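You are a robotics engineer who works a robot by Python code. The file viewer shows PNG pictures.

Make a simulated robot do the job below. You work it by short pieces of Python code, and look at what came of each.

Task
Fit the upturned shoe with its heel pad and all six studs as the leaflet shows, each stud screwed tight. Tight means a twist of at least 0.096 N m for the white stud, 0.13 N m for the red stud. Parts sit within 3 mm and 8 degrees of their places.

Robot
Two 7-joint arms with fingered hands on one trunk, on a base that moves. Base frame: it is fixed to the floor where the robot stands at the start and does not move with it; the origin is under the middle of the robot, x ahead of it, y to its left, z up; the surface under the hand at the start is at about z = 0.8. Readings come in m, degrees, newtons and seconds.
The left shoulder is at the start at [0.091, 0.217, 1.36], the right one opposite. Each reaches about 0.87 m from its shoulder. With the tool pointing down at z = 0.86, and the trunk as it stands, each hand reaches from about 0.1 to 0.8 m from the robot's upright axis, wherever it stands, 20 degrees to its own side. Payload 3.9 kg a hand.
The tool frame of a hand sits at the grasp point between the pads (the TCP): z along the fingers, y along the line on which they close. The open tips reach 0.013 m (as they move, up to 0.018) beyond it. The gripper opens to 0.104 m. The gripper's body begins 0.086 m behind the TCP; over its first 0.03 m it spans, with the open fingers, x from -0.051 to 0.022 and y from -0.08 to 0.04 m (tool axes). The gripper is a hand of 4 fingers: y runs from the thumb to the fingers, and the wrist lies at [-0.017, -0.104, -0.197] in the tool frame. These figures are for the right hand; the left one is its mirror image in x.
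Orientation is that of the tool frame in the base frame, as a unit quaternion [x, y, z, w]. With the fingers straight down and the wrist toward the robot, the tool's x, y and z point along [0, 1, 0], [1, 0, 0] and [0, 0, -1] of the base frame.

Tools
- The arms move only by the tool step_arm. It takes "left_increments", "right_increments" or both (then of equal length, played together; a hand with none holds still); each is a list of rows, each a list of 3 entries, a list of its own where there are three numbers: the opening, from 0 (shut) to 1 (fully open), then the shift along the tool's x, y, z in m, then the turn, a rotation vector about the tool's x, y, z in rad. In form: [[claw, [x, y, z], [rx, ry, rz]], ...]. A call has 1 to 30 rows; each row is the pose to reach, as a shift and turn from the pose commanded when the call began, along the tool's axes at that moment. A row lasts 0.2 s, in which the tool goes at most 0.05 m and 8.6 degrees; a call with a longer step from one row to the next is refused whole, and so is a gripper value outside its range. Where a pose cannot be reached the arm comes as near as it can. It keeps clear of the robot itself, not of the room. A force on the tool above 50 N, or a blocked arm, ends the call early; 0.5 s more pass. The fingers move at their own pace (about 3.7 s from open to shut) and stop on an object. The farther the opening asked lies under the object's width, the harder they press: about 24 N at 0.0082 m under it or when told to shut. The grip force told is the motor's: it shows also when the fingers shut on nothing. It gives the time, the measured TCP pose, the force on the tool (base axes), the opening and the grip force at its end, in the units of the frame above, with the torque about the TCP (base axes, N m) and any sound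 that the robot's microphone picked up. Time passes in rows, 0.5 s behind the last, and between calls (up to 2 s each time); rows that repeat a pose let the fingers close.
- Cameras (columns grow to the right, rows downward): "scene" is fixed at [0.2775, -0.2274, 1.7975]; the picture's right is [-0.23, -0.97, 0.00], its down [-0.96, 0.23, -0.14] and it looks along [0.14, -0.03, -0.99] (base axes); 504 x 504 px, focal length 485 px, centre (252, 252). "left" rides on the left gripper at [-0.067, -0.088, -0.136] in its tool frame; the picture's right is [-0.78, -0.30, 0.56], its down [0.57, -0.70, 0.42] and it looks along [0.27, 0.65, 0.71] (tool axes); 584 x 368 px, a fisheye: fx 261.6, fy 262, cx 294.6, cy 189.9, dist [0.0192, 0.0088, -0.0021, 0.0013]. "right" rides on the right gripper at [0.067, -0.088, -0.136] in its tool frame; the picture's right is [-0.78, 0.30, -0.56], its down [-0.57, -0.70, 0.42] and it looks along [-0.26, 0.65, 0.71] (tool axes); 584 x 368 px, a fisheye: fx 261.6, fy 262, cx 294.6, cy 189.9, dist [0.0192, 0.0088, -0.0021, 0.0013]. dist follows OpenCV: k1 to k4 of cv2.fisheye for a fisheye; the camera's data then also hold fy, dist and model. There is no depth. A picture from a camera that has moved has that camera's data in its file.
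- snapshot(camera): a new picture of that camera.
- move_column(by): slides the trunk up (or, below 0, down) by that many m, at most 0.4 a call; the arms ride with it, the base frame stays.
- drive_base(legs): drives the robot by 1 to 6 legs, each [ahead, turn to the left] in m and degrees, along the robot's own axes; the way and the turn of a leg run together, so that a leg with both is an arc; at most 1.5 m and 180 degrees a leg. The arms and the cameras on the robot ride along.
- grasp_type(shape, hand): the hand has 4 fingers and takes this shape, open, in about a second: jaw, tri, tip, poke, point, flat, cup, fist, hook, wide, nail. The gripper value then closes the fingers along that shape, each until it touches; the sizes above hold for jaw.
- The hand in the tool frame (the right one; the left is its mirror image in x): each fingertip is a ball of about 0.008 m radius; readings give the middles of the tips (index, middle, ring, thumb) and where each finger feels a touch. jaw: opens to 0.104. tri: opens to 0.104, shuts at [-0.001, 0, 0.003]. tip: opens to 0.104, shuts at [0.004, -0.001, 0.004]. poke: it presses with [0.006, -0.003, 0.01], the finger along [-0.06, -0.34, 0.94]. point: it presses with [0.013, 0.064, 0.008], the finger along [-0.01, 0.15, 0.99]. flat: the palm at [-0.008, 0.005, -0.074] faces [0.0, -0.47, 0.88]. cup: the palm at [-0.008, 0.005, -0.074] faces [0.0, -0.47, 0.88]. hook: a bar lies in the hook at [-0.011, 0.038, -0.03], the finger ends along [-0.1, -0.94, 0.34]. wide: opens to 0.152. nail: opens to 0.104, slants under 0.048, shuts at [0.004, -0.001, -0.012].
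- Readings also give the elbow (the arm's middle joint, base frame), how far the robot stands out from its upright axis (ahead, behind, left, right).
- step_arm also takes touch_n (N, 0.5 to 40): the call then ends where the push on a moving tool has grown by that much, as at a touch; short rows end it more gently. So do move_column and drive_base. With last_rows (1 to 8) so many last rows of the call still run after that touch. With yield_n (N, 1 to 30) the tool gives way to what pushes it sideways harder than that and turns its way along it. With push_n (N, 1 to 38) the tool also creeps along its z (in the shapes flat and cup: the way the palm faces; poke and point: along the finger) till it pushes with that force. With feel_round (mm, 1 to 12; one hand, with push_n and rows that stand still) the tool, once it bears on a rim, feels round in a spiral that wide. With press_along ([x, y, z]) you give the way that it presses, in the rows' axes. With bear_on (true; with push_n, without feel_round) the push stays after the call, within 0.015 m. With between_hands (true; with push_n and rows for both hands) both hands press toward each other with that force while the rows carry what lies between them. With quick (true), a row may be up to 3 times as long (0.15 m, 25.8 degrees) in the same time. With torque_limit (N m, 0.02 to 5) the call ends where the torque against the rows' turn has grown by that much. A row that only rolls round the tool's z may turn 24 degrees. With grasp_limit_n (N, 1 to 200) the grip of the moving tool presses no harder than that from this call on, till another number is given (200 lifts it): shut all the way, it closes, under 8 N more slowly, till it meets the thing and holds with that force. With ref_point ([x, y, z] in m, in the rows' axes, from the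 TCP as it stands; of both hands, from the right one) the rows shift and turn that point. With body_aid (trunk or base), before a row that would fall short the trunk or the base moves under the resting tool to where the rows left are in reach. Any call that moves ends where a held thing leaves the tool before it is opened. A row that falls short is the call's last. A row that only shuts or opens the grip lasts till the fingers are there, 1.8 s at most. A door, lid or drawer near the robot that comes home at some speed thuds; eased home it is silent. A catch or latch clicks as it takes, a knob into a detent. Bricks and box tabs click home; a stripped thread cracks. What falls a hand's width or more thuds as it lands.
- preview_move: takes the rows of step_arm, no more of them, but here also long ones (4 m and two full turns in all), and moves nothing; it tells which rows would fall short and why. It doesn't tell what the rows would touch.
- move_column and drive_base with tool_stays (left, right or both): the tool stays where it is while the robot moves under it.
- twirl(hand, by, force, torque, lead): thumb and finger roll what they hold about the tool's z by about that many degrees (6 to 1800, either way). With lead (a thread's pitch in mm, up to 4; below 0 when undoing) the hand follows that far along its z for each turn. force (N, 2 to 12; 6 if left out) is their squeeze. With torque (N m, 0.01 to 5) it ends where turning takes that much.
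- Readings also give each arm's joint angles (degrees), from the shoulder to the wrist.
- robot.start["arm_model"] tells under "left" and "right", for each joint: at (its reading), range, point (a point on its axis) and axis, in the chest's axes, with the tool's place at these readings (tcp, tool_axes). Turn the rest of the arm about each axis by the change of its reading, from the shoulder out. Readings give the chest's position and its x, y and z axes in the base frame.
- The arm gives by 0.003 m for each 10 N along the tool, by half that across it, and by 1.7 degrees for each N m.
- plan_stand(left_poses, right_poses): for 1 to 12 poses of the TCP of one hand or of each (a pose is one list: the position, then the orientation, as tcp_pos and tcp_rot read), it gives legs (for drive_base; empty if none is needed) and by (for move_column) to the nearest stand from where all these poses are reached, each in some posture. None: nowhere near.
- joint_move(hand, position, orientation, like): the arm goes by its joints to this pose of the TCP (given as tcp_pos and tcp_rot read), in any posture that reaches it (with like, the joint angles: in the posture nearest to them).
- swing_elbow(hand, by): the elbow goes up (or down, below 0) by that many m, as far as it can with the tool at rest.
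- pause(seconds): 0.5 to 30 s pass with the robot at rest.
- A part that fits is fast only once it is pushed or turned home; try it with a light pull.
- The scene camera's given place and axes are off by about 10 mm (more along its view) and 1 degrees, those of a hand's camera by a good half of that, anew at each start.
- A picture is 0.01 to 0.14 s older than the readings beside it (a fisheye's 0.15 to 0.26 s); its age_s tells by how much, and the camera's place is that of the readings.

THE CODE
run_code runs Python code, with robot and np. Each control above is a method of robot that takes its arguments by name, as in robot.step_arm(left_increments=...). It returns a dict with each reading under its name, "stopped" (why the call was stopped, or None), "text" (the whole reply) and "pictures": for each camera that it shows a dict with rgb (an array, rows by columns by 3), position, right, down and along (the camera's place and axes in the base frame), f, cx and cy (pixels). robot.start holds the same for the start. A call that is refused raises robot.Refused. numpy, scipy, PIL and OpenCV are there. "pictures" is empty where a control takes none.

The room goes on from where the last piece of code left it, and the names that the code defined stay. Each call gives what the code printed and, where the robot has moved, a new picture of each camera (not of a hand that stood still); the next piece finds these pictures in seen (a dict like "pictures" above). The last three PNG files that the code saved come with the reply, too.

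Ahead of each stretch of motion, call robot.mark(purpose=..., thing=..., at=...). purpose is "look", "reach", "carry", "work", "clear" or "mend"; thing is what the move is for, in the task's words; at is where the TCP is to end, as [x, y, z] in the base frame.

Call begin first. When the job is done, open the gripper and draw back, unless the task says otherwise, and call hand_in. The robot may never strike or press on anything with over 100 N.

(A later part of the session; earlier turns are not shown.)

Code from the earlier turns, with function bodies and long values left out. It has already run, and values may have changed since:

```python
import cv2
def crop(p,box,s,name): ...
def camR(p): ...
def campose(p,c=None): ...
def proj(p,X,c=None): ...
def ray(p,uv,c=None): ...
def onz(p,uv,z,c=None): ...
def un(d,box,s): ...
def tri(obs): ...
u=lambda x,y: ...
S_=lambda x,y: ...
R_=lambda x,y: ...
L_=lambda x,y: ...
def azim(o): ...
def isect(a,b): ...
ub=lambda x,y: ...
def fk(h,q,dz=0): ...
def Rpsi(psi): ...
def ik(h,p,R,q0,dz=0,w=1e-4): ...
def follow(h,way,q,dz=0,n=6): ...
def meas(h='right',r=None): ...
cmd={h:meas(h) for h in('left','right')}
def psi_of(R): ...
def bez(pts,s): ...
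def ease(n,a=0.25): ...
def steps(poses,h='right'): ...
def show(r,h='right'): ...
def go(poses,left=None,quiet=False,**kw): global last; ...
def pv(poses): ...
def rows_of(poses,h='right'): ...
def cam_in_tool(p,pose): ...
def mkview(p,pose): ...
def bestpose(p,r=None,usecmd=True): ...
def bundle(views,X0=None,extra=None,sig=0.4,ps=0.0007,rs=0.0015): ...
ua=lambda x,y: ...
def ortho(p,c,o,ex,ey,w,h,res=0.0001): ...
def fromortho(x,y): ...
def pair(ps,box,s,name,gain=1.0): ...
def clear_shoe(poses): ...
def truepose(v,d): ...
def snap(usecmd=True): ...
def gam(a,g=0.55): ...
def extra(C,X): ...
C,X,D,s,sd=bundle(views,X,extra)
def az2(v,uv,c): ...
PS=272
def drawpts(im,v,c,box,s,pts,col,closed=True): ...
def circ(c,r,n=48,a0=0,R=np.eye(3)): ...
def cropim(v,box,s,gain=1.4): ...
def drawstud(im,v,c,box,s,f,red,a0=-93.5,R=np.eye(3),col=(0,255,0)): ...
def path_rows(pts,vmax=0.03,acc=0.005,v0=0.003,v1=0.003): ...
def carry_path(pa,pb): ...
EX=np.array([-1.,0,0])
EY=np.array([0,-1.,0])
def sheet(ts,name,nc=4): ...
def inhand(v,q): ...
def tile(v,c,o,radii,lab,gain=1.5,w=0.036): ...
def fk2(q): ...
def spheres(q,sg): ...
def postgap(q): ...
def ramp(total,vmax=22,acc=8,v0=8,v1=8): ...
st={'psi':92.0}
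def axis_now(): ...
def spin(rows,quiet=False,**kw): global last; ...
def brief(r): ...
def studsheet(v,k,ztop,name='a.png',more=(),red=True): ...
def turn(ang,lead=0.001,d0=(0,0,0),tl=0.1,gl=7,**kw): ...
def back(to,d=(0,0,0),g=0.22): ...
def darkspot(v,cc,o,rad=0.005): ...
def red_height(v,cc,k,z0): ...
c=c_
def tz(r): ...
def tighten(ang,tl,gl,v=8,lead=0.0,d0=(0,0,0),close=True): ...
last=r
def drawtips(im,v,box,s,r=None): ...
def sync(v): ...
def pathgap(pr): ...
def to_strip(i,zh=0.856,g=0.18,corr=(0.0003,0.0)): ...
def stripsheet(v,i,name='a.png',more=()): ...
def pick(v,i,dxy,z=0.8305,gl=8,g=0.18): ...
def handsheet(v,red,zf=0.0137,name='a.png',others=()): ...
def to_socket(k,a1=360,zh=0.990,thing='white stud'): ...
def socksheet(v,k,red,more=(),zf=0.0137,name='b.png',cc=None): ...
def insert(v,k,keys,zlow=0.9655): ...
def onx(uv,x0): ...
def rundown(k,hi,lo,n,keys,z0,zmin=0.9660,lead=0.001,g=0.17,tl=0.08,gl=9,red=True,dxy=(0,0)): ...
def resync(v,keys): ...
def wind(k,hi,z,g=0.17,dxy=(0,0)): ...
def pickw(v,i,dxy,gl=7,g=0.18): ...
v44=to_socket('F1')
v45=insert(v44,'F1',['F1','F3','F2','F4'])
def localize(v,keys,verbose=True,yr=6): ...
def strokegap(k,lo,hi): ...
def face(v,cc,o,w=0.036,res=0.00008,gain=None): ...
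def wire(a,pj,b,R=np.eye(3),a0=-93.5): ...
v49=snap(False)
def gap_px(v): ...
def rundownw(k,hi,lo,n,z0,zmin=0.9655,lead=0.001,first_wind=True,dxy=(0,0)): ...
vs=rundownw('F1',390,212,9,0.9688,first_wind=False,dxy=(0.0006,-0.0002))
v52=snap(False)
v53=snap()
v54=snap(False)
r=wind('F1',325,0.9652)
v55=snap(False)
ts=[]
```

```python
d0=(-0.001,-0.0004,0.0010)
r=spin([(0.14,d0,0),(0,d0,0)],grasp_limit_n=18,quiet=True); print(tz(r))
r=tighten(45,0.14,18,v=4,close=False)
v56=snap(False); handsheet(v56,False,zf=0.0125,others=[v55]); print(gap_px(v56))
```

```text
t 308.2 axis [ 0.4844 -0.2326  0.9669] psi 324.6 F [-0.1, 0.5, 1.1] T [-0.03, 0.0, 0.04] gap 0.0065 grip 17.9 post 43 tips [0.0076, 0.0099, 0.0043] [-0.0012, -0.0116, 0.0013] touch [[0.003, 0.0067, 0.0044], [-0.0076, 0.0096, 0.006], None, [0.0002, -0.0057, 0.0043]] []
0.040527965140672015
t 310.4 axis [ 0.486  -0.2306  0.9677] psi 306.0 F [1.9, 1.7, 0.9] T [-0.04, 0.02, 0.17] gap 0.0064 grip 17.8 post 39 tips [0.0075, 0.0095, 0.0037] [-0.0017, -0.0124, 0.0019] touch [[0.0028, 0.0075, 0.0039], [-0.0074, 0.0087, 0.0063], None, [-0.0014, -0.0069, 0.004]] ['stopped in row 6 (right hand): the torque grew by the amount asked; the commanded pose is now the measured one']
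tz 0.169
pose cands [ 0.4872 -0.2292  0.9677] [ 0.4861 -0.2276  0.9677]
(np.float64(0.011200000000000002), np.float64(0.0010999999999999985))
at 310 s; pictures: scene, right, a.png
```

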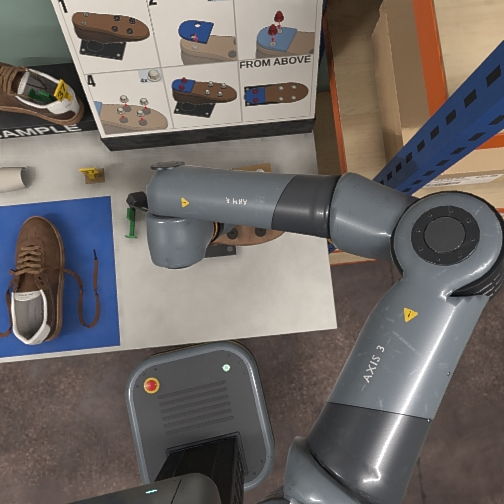

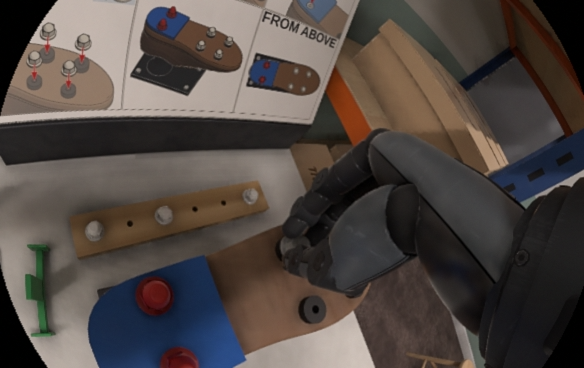

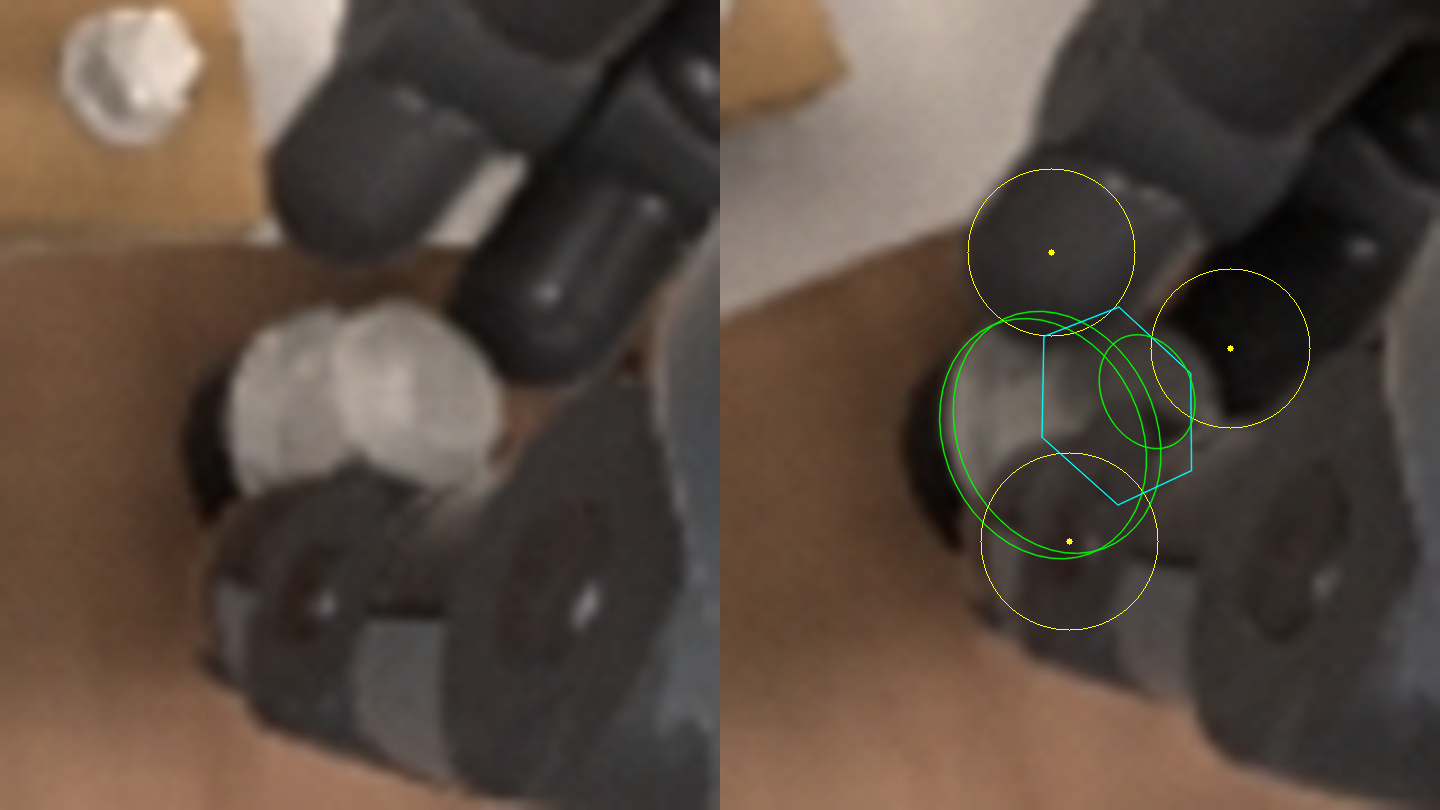

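```python
cc=resync(v56,['F2','S2h','S4h','S5h'])
off=np.array([-0.0018,0.0004,0])
v60=to_strip(3); stripsheet(v60,3,more=(2,1))
```

```text
loc shift mm [ 0.7217 -1.7801 -2.203 ] rot deg [-0.0448  0.033   0.0712] res px 0.16
resync [ 0.4874 -0.2302  0.9671] 305.9797633682865 tilt [-0.0053 -0.0101]
shoe gap 0.024510591843259138 post gap 0.038982670183887486 (np.float64(0.029623812098634204), np.float64(5.309338026294806)) every row is in reach
t 314.6 axis [ 0.575  -0.1912  0.8561] psi 271.8 F [0.4, -0.1, -0.3] T [0.04, 0.03, -0.01] gap 0.0193 grip 0.2 post 114 tips [0.008, 0.0173, 0.0038] [0.0, -0.018, 0.0029] touch None []
pose cands [ 0.5768 -0.1907  0.8561] [ 0.576  -0.1905  0.8556] [ 0.5772 -0.1912  0.856 ]
at 315 s; pictures: scene, right, a.png
```

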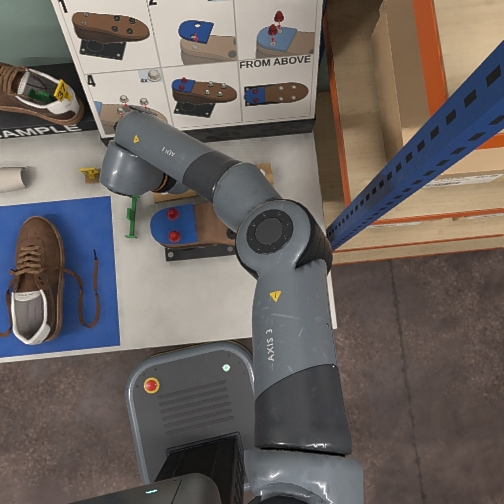

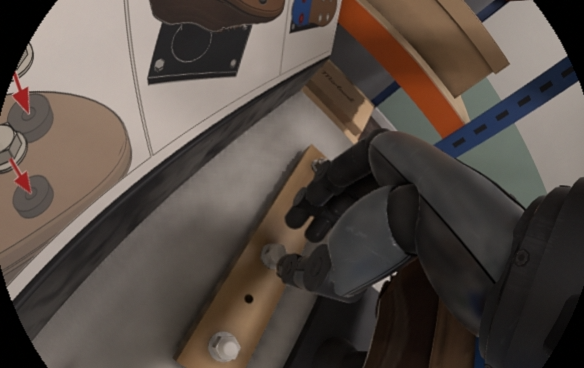

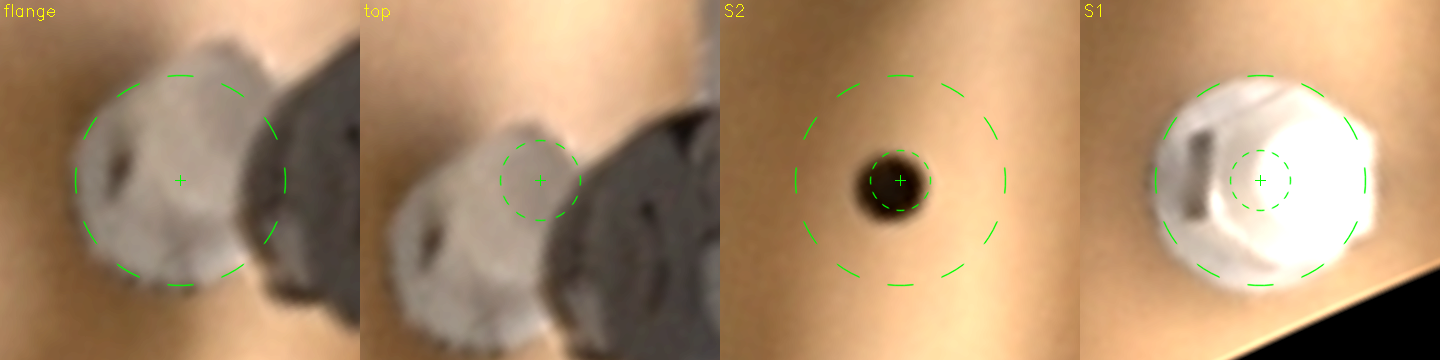

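```python
def to_socket(k,a1=360,zh=0.989,thing='white stud'):
    pa=cmd['right'][0]; tgt=X[k]-Rpsi(a1)@offtip; pb=np.array([tgt[0],tgt[1],zh+0.0015])
    for vm in (0.03,0.026,0.022,0.019,0.017,0.015):
        pts,s_=path_rows(carry_path(pa,pb),vmax=vm); n0=sum(p[2]<0.90 for p in pts); n=len(pts)
        w=np.r_[np.zeros(n0),ease(n-n0,0.18)]
        pr=[(0.0,p,Rpsi(PS+(a1-PS)*x)) for p,x in zip(pts,w)]
        if steps(pr)[1]<8.4: break
    pr+=[(0.0,pb-[0,0,0.0012],Rpsi(a1)),(0.0,pb-[0,0,0.0015],Rpsi(a1))]
    cl=clear_shoe(pr); pg=pathgap(pr); t=robot.preview_move(right_increments=rows_of(pr))['text']
    print(len(pr),'shoe gap',cl.min().round(4),'post gap',pg,t.split('\n')[0])
    assert t.startswith('every') and cl.min()>0.008 and pg>0.02
    robot.mark(purpose='carry',thing=thing,at=[float(pb[0]),float(pb[1]),0.967])
    r=go(pr,quiet=True); st['psi']=a1; brief(r); return snap()
offtip=np.array([-0.0027,0.0005,0])
v61=pickw(v60,3,(0.0008,0.0006))
tc=last['right_touch']
if tc[0] is not None and tc[1] is not None and tc[3] is not None and last['right_gripper_force']>3:
    v62=to_socket('F2')
    def heldsheet(vv,name='a.png'):
        ts=[];t2=[]
        for v in vv:
            b=inhand(v,[-.002,.0015,.0112]); a,pj=face(v,c,b+[0,0,.007],w=0.032); ts.append(a.copy()); wire(a,pj,b,a0=psi_of(v['pose'][1])-5.5); t2.append(a)
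        sheet(ts+t2,name,len(vv))
    heldsheet([v44,v61,v62]); socksheet(v62,'F2',False,more=('F3','F4'),zf=0.0112)
    cc,x=localize(v62,['F2','F4'],yr=1.2)
```

```text
t 317.2 axis [ 0.5764 -0.1927  0.8299] psi 271.8 F [0.1, -0.1, -0.3] T [0.02, 0.02, 0.02] gap 0.0194 grip 0.2 post 131 tips [0.008, 0.0173, 0.0038] [0.0, -0.018, 0.0029] touch [None, None, None, [0.0037, -0.0215, 0.013]] ["stopped in row 10 (right hand): the force on the tool changed by as much as was asked; the commanded pose now lies on the row's line, as far along as the tool got"]
t 318.5 axis [ 0.5763 -0.1919  0.8292] psi 271.8 F [0.1, -0.2, 1.1] T [-0.02, 0.01, 0.02] gap 0.0095 grip 5.8 post 131 tips [0.008, 0.0109, 0.0039] [-0.0006, -0.0138, 0.0029] touch [[0.0049, 0.0049, 0.0034], [-0.0067, 0.009, 0.0104], None, [-0.0017, -0.008, 0.0035]] []
pose cands [ 0.5781 -0.1914  0.8292] [ 0.576  -0.1894  0.8285] [ 0.5777 -0.1906  0.8296]
20 shoe gap 0.012 post gap 0.04128945208441069 every row is in reach
t 322.9 axis [ 0.4384 -0.2275  0.9882] psi 359.8 F [1.0, -0.1, -0.1] T [0.0, 0.02, -0.01] gap 0.0084 grip 5.0 post 80 tips [0.008, 0.0109, 0.0039] [-0.0006, -0.0138, 0.0029] touch [[0.0046, 0.005, 0.004], [-0.0076, 0.0088, 0.0105], None, [-0.0022, -0.0083, 0.0024]] []
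pose cands [ 0.438  -0.2257  0.9882] [ 0.4367 -0.2225  0.9884] [ 0.4377 -0.2242  0.989 ]
loc shift mm [ 1.5709 -0.5238 -1.2771] rot deg [ 0.0112 -0.0093  0.4972] res px 0.50
at 323 s; pictures: scene, right, a.png, b.png
```

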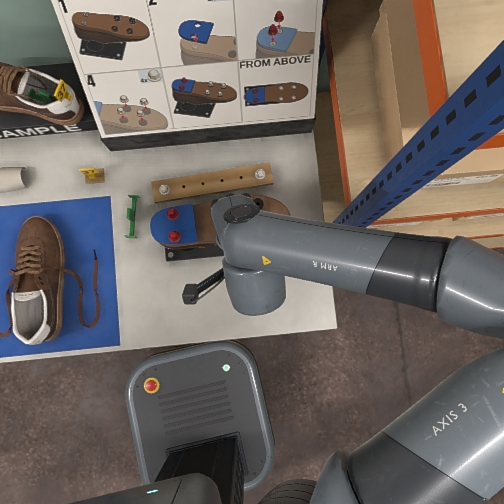

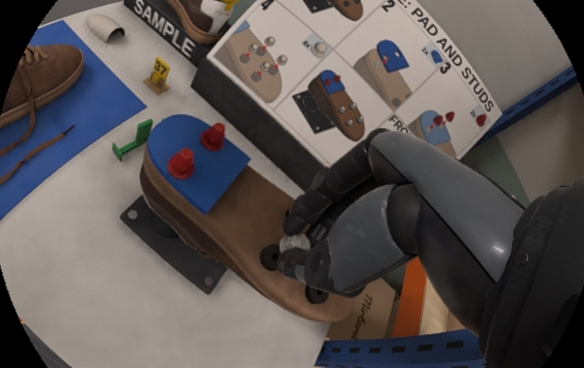

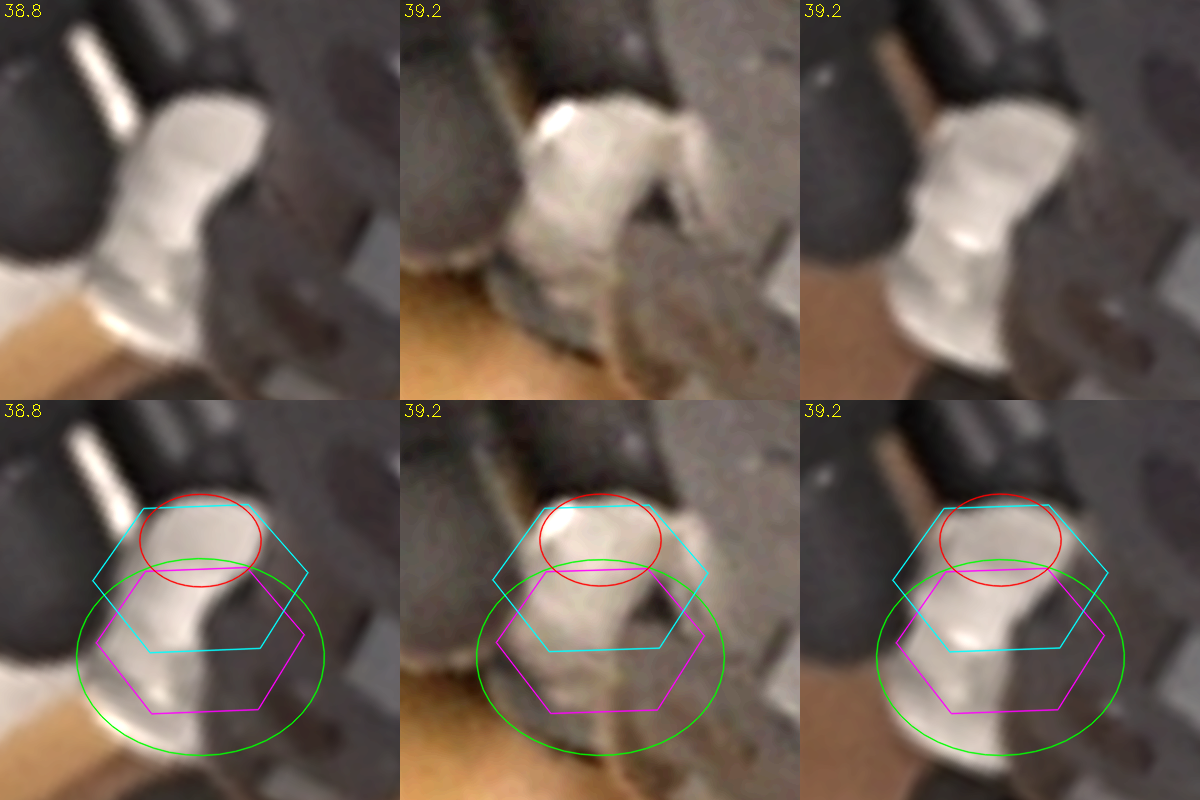

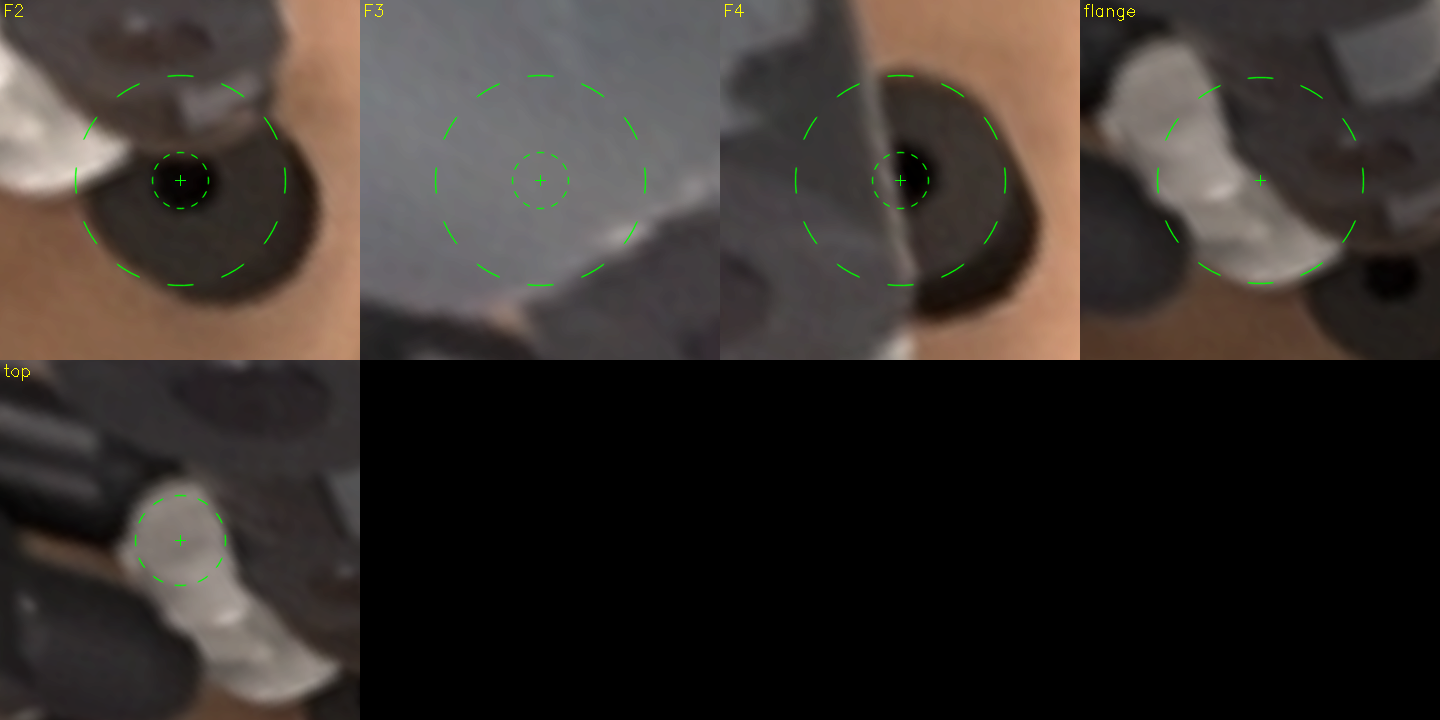

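```python
def insert2(v,k,shift,tip,zlow=0.9635):
    p=v['pose'][0]+np.array(shift); R=cmd['right'][1]; cmd['right']=(p,R); xy=(X[k]-R@np.array(tip))[:2]; print('correction mm',(xy-p[:2])*1000)
    r=go([(0.0,(*xy,z),R) for z in [0.983,0.978,0.975,0.973]+list(np.arange(0.9718,zlow-1e-5,-0.0012))],touch_n=2.5,quiet=True); brief(r)
    v2_=snap(False); cmd['right']=(np.r_[xy,v2_['pose'][0][2]-0.0005],R); return v2_
v63=insert2(v62,'F2',(0.0011,-0.0004,-0.001),(-0.002,0.0002,0)); print(gap_px(v63))
pair([v45,v63,v49],(255,205,325,290),7.5,'a.png',1.9)
```

```text
correction mm [-0.5983 -0.3506]
t 325.6 axis [ 0.438  -0.2265  0.9682] psi 359.8 F [-0.1, 0.1, -0.1] T [-0.03, -0.07, -0.04] gap 0.0097 grip 6.1 post 75 tips [0.0077, 0.009, 0.0043] [0.0008, -0.0146, 0.0031] touch [[0.0046, 0.0049, 0.0036], [-0.0074, 0.0086, 0.0116], None, [-0.0023, -0.008, 0.0035]] ["stopped in row 11 (right hand): the force on the tool changed by as much as was asked; the commanded pose now lies on the row's line, as far along as the tool got"]
pose cands [ 0.4376 -0.2247  0.9682] [ 0.4369 -0.2242  0.9685]
(np.float64(0.0119), np.float64(0.004499999999999999))
at 326 s; pictures: scene, right, a.png
```

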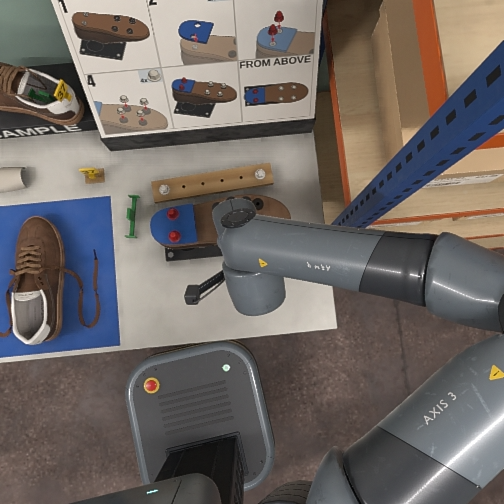

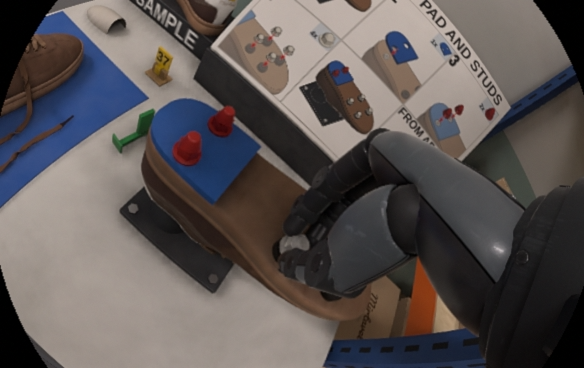

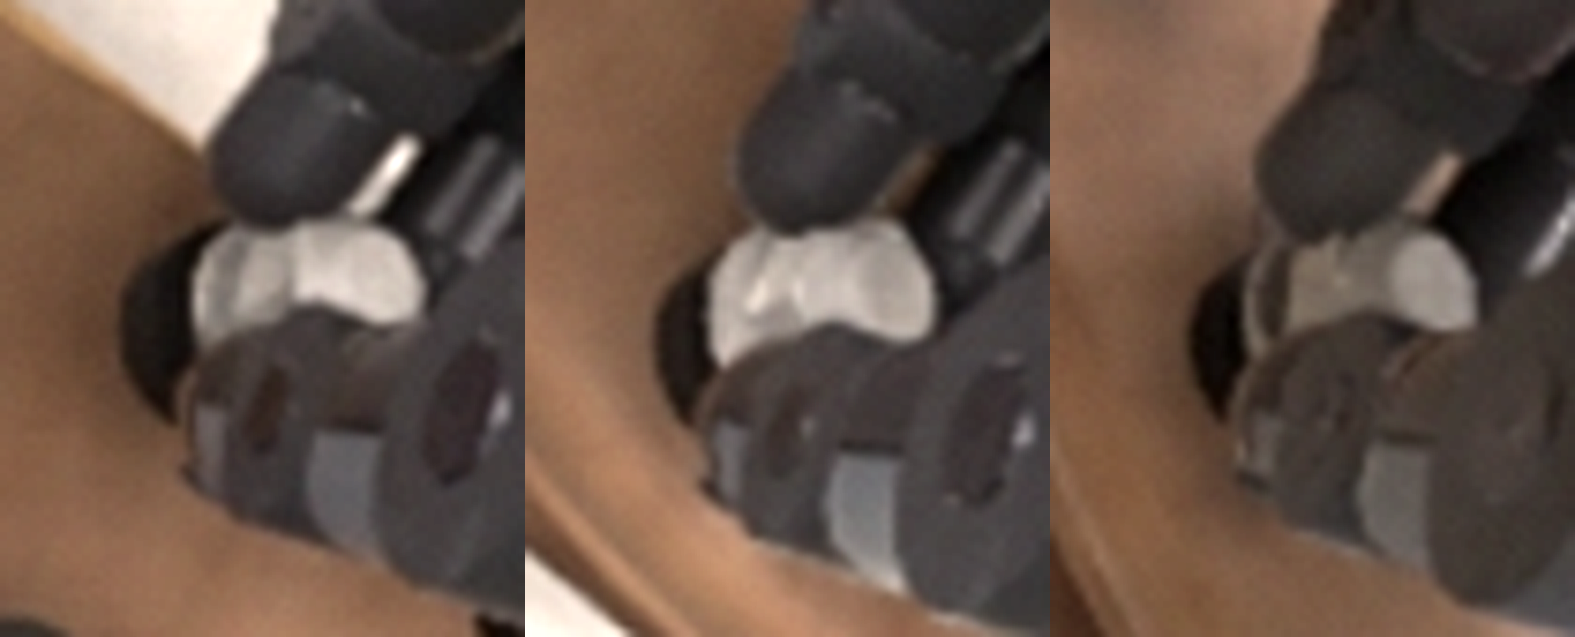

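```python
def start_thread(k,lo):
    robot.mark(purpose='work',thing='white stud',at=[float(X[k][0]),float(X[k][1]),0.966])
    a=st['psi']-lo; d=np.r_[X[k][:2]-axis_now()[:2],0]
    r=spin([(0.0,d*s,-a*s) for s in ramp(a,vmax=16,v0=4,v1=5,acc=5)],quiet=True,torque_limit=0.1,push_n=2.5,grasp_limit_n=9)
    v=snap(False); print(gap_px(v)); Fz=r['right_wrist_force'][2]
    p=cmd['right'][0].copy(); p[2]=v['pose'][0][2]-0.0004*Fz; cmd['right']=(p,cmd['right'][1]); return v
print(strokegap('F2',215,395))
v64=start_thread('F2',215)
if not last['stopped'] and v64['pose'][0][2]<0.969:
    vs=rundownw('F2',395,215,6,0.9685,zmin=0.9665,lead=0.0009,dxy=(0,-0.0003))
    handsheet(vs[-1],False,zf=0.0125,others=[v64])
```

```text
0.03341854756870284
t 328.5 axis [ 0.4381 -0.2276  0.9682] psi 214.7 F [1.9, -0.1, 2.5] T [0.01, 0.06, -0.01] gap 0.0081 grip 9.0 post 33 tips [0.0086, 0.0084, 0.0032] [0.0003, -0.0136, 0.0033] touch [[0.0048, 0.0033, 0.0045], [-0.0084, 0.0085, 0.0109], None, [-0.0035, -0.0098, 0.0026]] []
pose cands [ 0.4395 -0.2289  0.9682] [ 0.4393 -0.2276  0.9681]
(np.float64(0.0121), np.float64(0.004200000000000001))
t 332.0 axis [ 0.4357 -0.2267  0.9659] psi 35.2 F [-1.0, -0.1, 0.0] T [0.0, 0.03, 0.02] gap 0.0186 grip 0.0 post 48 tips [0.0083, 0.0158, 0.0039] [0.0003, -0.0186, 0.0028] touch None []
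t 335.4 axis [ 0.4375 -0.2262  0.9662] psi 214.9 F [3.1, 1.9, -0.5] T [0.04, 0.03, -0.04] gap 0.0085 grip 8.4 post 32 tips [0.0082, 0.0093, 0.0035] [-0.0011, -0.0127, 0.003] touch [[0.0037, 0.006, 0.0024], [-0.0078, 0.0089, 0.0088], None, [-0.0024, -0.0078, 0.0036]] []
pose cands [ 0.4389 -0.2274  0.9662] [ 0.4399 -0.2281  0.9669]
   flange z in tool 0.0105 gap 0.0035 tz -0.034
t 338.9 axis [ 0.4362 -0.2266  0.9675] psi 35.4 F [-0.5, 0.1, -0.4] T [0.0, 0.02, -0.01] gap 0.0181 grip 0.0 post 51 tips [0.0077, 0.0173, 0.0048] [-0.0002, -0.0179, 0.0029] touch None []
t 342.4 axis [ 0.4383 -0.2277  0.9677] psi 214.8 F [2.6, -1.8, 1.8] T [0.0, 0.02, 0.04] gap 0.0038 grip 9.2 post 32 tips [0.0071, 0.0082, 0.0051] [0.0003, -0.0138, 0.0036] touch [[0.0051, 0.0051, 0.0045], [-0.0078, 0.0084, 0.0089], None, [-0.0025, -0.0066, 0.0035]] []
pose cands [ 0.4397 -0.2289  0.9677] [ 0.4394 -0.2273  0.9666]
   flange z in tool 0.0108 gap 0.0036 tz 0.041
t 345.9 axis [ 0.4371 -0.2275  0.9666] psi 35.2 F [-0.2, -0.5, 0.1] T [0.02, 0.01, 0.0] gap 0.0165 grip 0.0 post 50 tips [0.009, 0.017, 0.0036] [0.0001, -0.018, 0.0028] touch None []
t 349.4 axis [ 0.4386 -0.227   0.9659] psi 214.6 F [3.3, 0.9, -0.9] T [0.04, 0.0, 0.0] gap 0.0064 grip 8.7 post 33 tips [0.0084, 0.0096, 0.003] [-0.0011, -0.0127, 0.0027] touch [[0.0028, 0.0054, 0.0027], [-0.007, 0.0083, 0.0077], None, [-0.001, -0.0071, 0.0027]] []
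pose cands [ 0.44   -0.2283  0.9659] [ 0.4403 -0.2286  0.966 ]
   flange z in tool 0.0114 gap 0.0026 tz 0.005
t 352.9 axis [ 0.4381 -0.2263  0.9656] psi 35.1 F [0.7, -0.7, -0.6] T [-0.03, 0.01, -0.01] gap 0.0192 grip 0.0 post 49 tips [0.0082, 0.0161, 0.0039] [0.0001, -0.0181, 0.0035] touch None []
t 356.4 axis [ 0.4374 -0.2263  0.9658] psi 214.7 F [0.4, 2.0, 0.1] T [-0.01, 0.01, 0.03] gap 0.0062 grip 9.3 post 32 tips [0.008, 0.0102, 0.0043] [-0.0005, -0.0134, 0.0029] touch [[0.0026, 0.006, 0.0041], [-0.0068, 0.0083, 0.0091], None, [-0.001, -0.0069, 0.0022]] []
pose cands [ 0.4388 -0.2276  0.9658] [ 0.4399 -0.2287  0.9659]
   flange z in tool 0.0121 gap 0.0021 tz 0.033
t 359.9 axis [ 0.4363 -0.2266  0.965 ] psi 35.3 F [0.4, -0.7, -0.4] T [0.02, 0.0, -0.01] gap 0.0178 grip 0.1 post 52 tips [0.0083, 0.0162, 0.0022] [-0.0001, -0.0177, 0.003] touch None []
t 363.4 axis [ 0.4386 -0.2256  0.9653] psi 215.0 F [0.8, 1.7, -0.1] T [0.02, 0.06, 0.0] gap 0.0081 grip 8.5 post 32 tips [0.0075, 0.0113, 0.0032] [-0.001, -0.0132, 0.003] touch [[0.0032, 0.0063, 0.0031], [-0.0076, 0.009, 0.0089], None, [-0.0012, -0.0075, 0.0031]] []
pose cands [ 0.44   -0.2268  0.9653] [ 0.4395 -0.2268  0.965 ]
   flange z in tool 0.0117 gap 0.0014 tz 0.003
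t 366.9 axis [ 0.4377 -0.2269  0.9651] psi 35.2 F [0.2, -0.4, -0.5] T [0.01, 0.02, -0.01] gap 0.0195 grip 0.0 post 51 tips [0.0082, 0.0165, 0.0043] [-0.0004, -0.0185, 0.0021] touch None []
t 370.4 axis [ 0.4381 -0.2279  0.9657] psi 214.6 F [2.3, -1.4, 0.5] T [0.01, 0.01, 0.02] gap 0.0064 grip 8.7 post 32 tips [0.0081, 0.0089, 0.0037] [-0.0016, -0.0133, 0.0023] touch [[0.0036, 0.0062, 0.0039], [-0.0076, 0.0092, 0.0101], None, [-0.0007, -0.0067, 0.0029]] []
pose cands [ 0.4395 -0.2292  0.9657] [ 0.4393 -0.2282  0.9654]
   flange z in tool 0.0111 gap 0.0011 tz 0.021
at 370 s; pictures: scene, right, a.png
```

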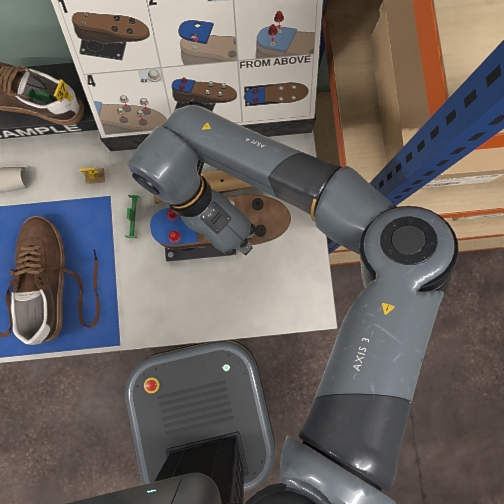

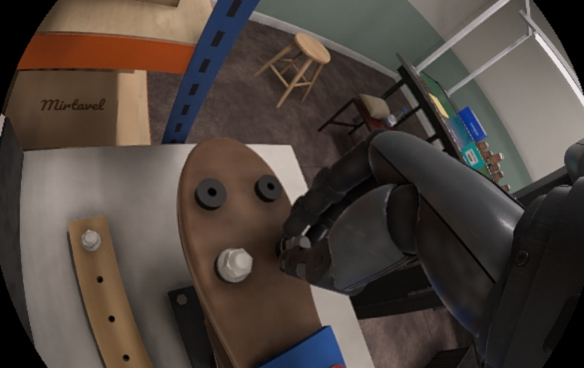

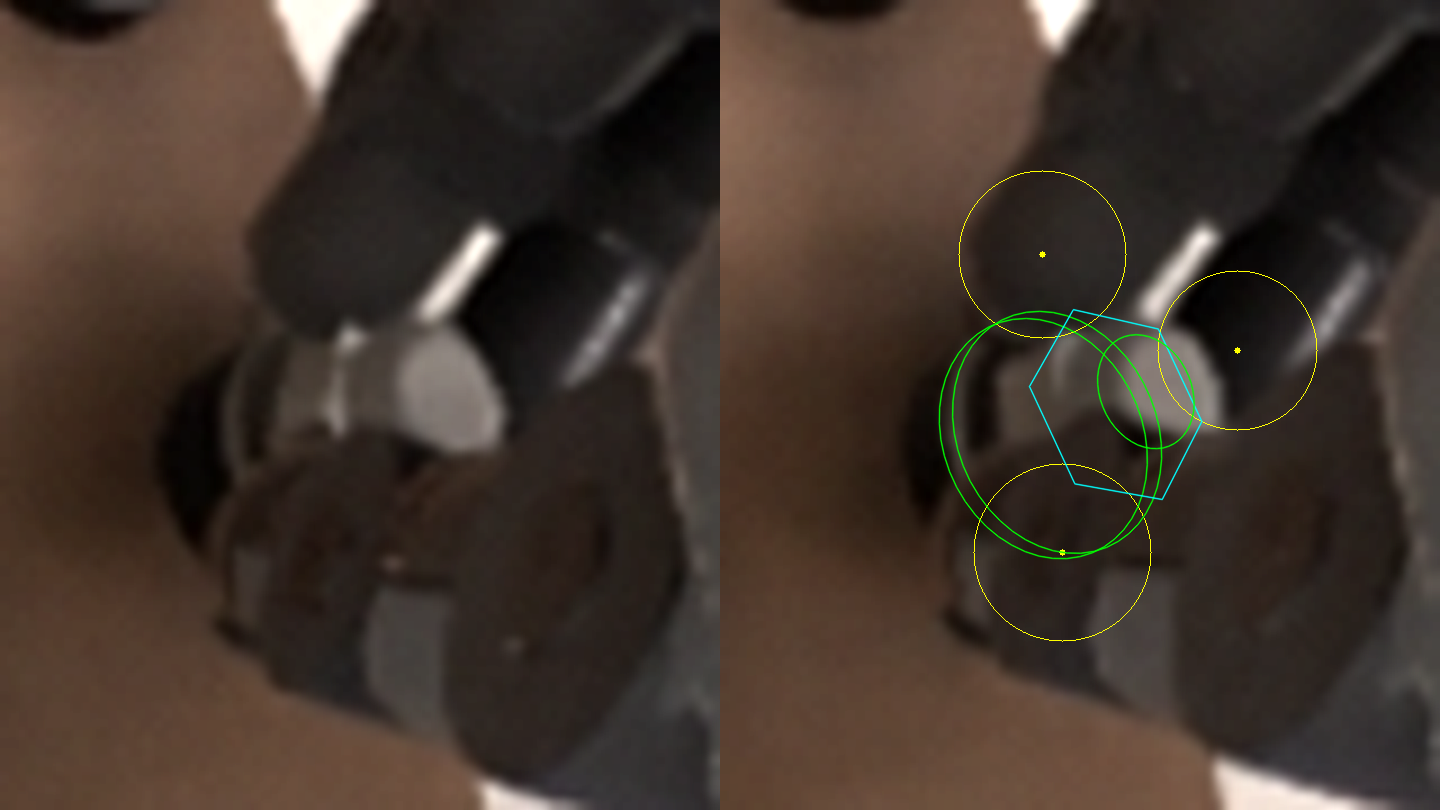

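```python
r=wind('F2',395,0.9675,dxy=(0.0004,-0.0003)); print(tz(r))
r=tighten(165,0.135,18,v=6)
v65=snap(False); print(gap_px(v65)); handsheet(v65,False,zf=0.0125,others=[vs[-1]])
```

```text
t 373.9 axis [ 0.4372 -0.2259  0.9667] psi 35.2 F [-0.1, -0.6, -1.0] T [0.01, -0.03, 0.0] gap 0.0163 grip 0.0 post 50 tips [0.0087, 0.0156, 0.004] [-0.0006, -0.0179, 0.0029] touch None []
0.0009430093436451711
t 378.2 axis [ 0.4379 -0.2261  0.9667] psi 324.8 F [-0.3, 1.3, -0.3] T [-0.06, -0.04, 0.11] gap 0.0082 grip 18.2 post 64 tips [0.0082, 0.0086, 0.0033] [-0.0018, -0.0128, 0.0013] touch [[0.003, 0.0073, 0.0029], [-0.007, 0.0099, 0.0115], None, [-0.0014, -0.0068, 0.0033]] ['stopped in row 14 (right hand): the torque grew by the amount asked; the commanded pose is now the measured one']
tz 0.111
pose cands [ 0.4386 -0.2244  0.9667] [ 0.4376 -0.2236  0.9667]
(np.float64(0.011800000000000001), np.float64(0.0007999999999999969))
at 378 s; pictures: scene, right, a.png
```

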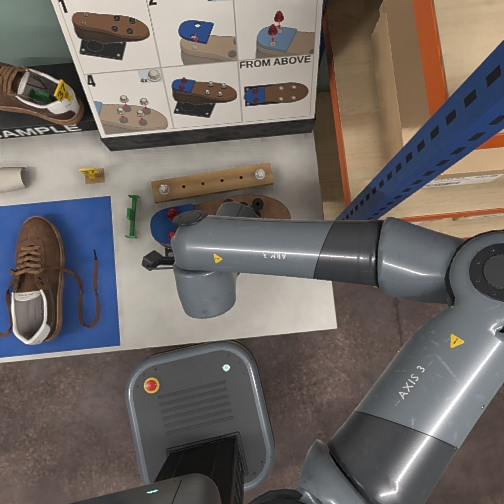

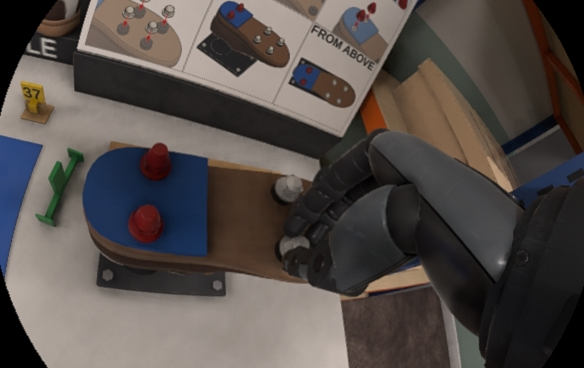

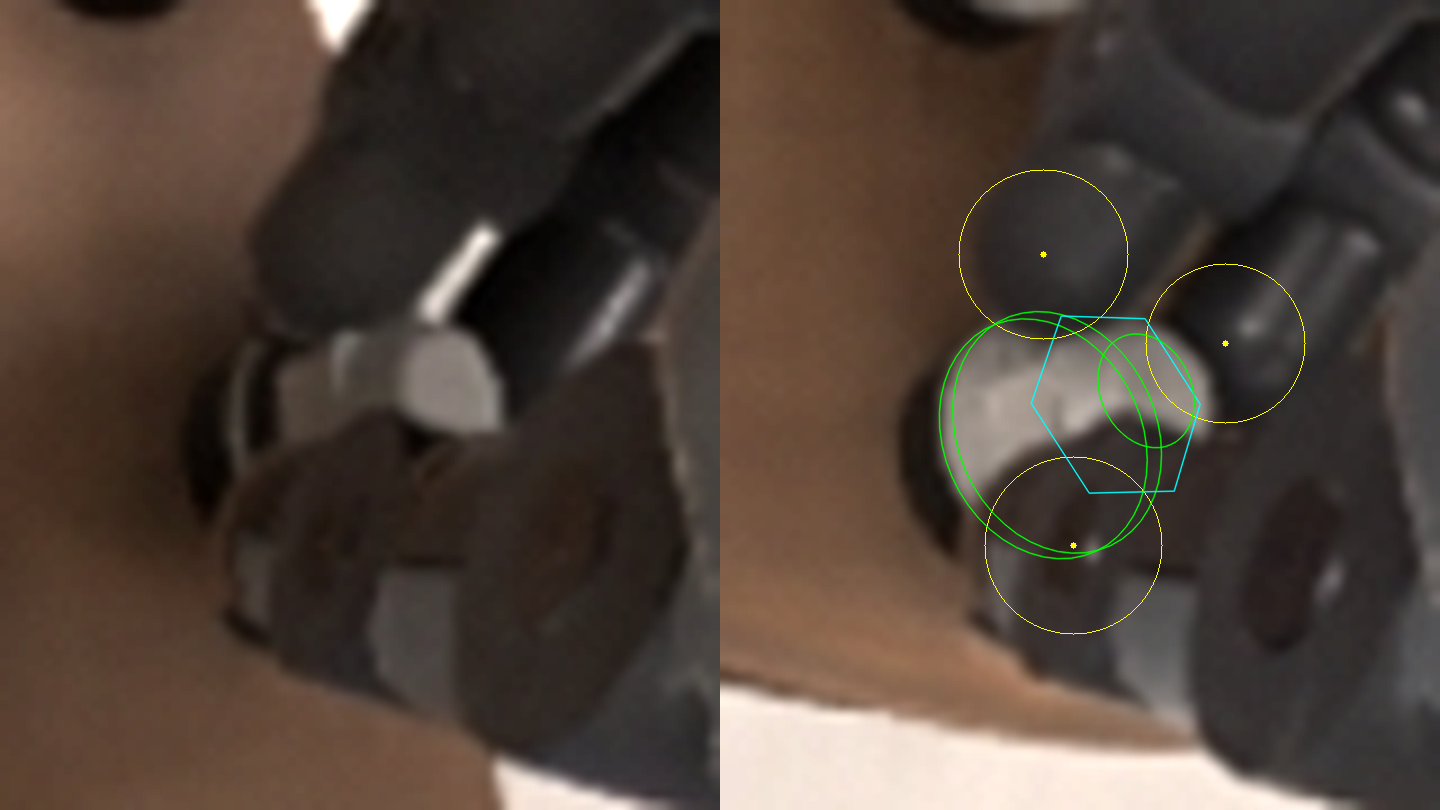

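```python
r=tighten(22,0.07,18,v=3,close=False)
v66=snap(False); print(gap_px(v66)); handsheet(v66,False,zf=0.0125,others=[v65])
```

```text
t 381.0 axis [ 0.439  -0.2247  0.9671] psi 302.9 F [3.2, 2.3, 2.1] T [-0.02, 0.01, 0.07] gap 0.0075 grip 18.0 post 50 tips [0.0082, 0.0086, 0.0033] [0.0051, -0.0077, 0.0027] touch [[0.0026, 0.0058, 0.0035], [-0.0079, 0.0068, 0.0065], None, [0.0014, -0.0032, 0.0031]] []
tz 0.069
pose cands [ 0.4403 -0.2234  0.9671] [ 0.4395 -0.2236  0.9678]
(np.float64(0.015300000000000001), np.float64(-0.003999999999999998))
at 381 s; pictures: scene, right, a.png
```

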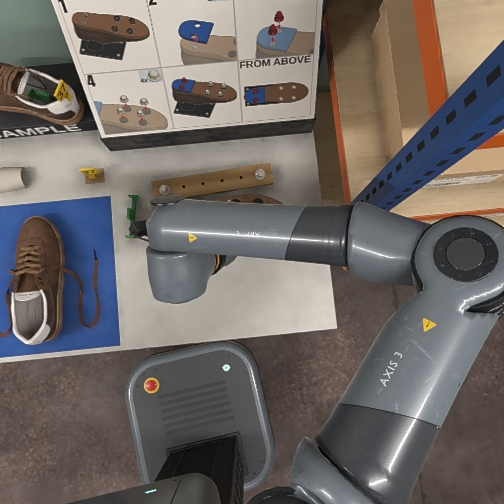

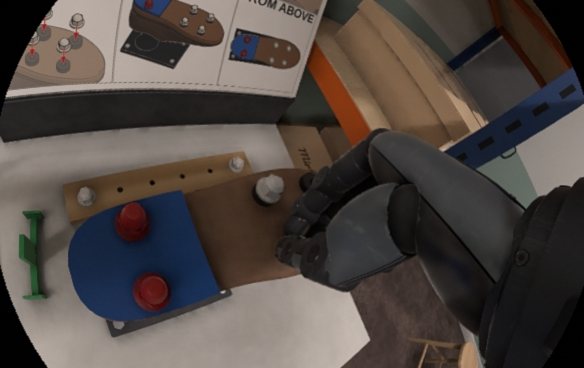

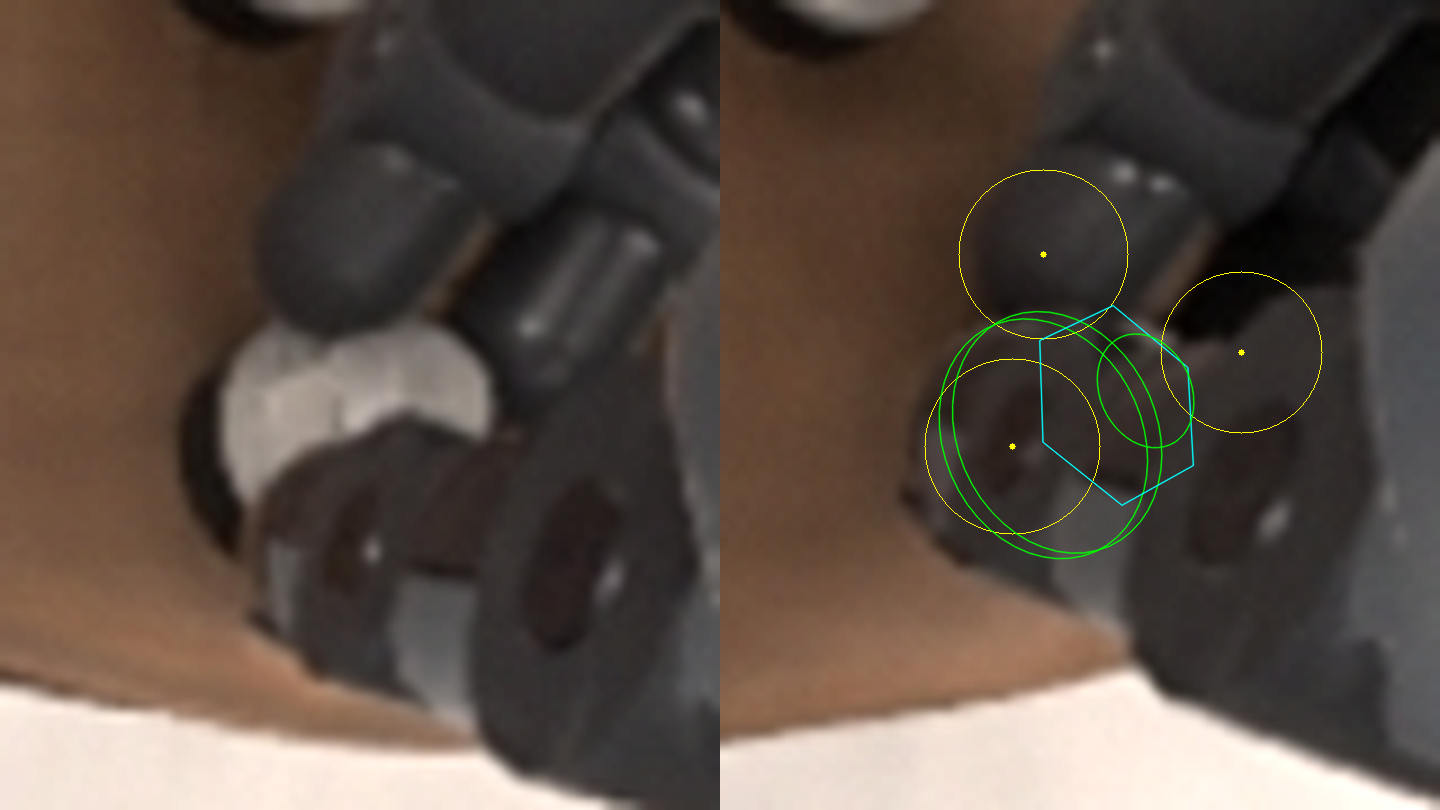

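```python
cc=resync(v66,['S2h','S4h','S5h'])
r=wind('F2',345,0.9666); v67=snap(False); print(gap_px(v67),tz(r))
def hexsheet(vk,name='a.png'):
    ts=[]
    for v,k in vk:
        a=ortho(v,c,X[k]+[0,0,0.010],EX,EY,0.030001,0.030001,0.00006).astype(float); lo_,hi_=np.percentile(a[170:330,170:330],[20,99]); a=np.clip((a-lo_*0.6)/(hi_-lo_*0.6)*245,0,255).astype(np.uint8).copy()
        cv2.drawMarker(a,(250,250),(0,255,0),cv2.MARKER_CROSS,10,1); ts.append(a)
    sheet(ts,name,3)
hexsheet([(v65,'F2'),(v67,'F2'),(v55,'F1'),(v53,'F1'),(v65,'F1'),(v64,'F1')])
```

```text
loc shift mm [ 0.0357 -0.5974 -0.6477] rot deg [-0.0289 -0.005   0.5712] res px 0.19
resync [ 0.4399 -0.2241  0.9676] 302.8289378017014 tilt [ 0.0037 -0.0025]
t 383.6 axis [ 0.437  -0.227   0.9648] psi 345.0 F [-0.9, 0.0, 0.4] T [0.02, -0.05, 0.0] gap 0.0176 grip 0.2 post 73 tips [0.0081, 0.0133, 0.0027] [0.0049, -0.0128, 0.0018] touch [[0.0028, 0.0084, 0.0031], None, None, [0.0032, -0.0056, 0.0026]] []
pose cands [ 0.4371 -0.2252  0.9648] [ 0.4365 -0.2251  0.9667]
(np.float64(0.0116), np.float64(0.003000000000000001)) 0.00165798922323037
at 384 s; pictures: scene, right, a.png
```

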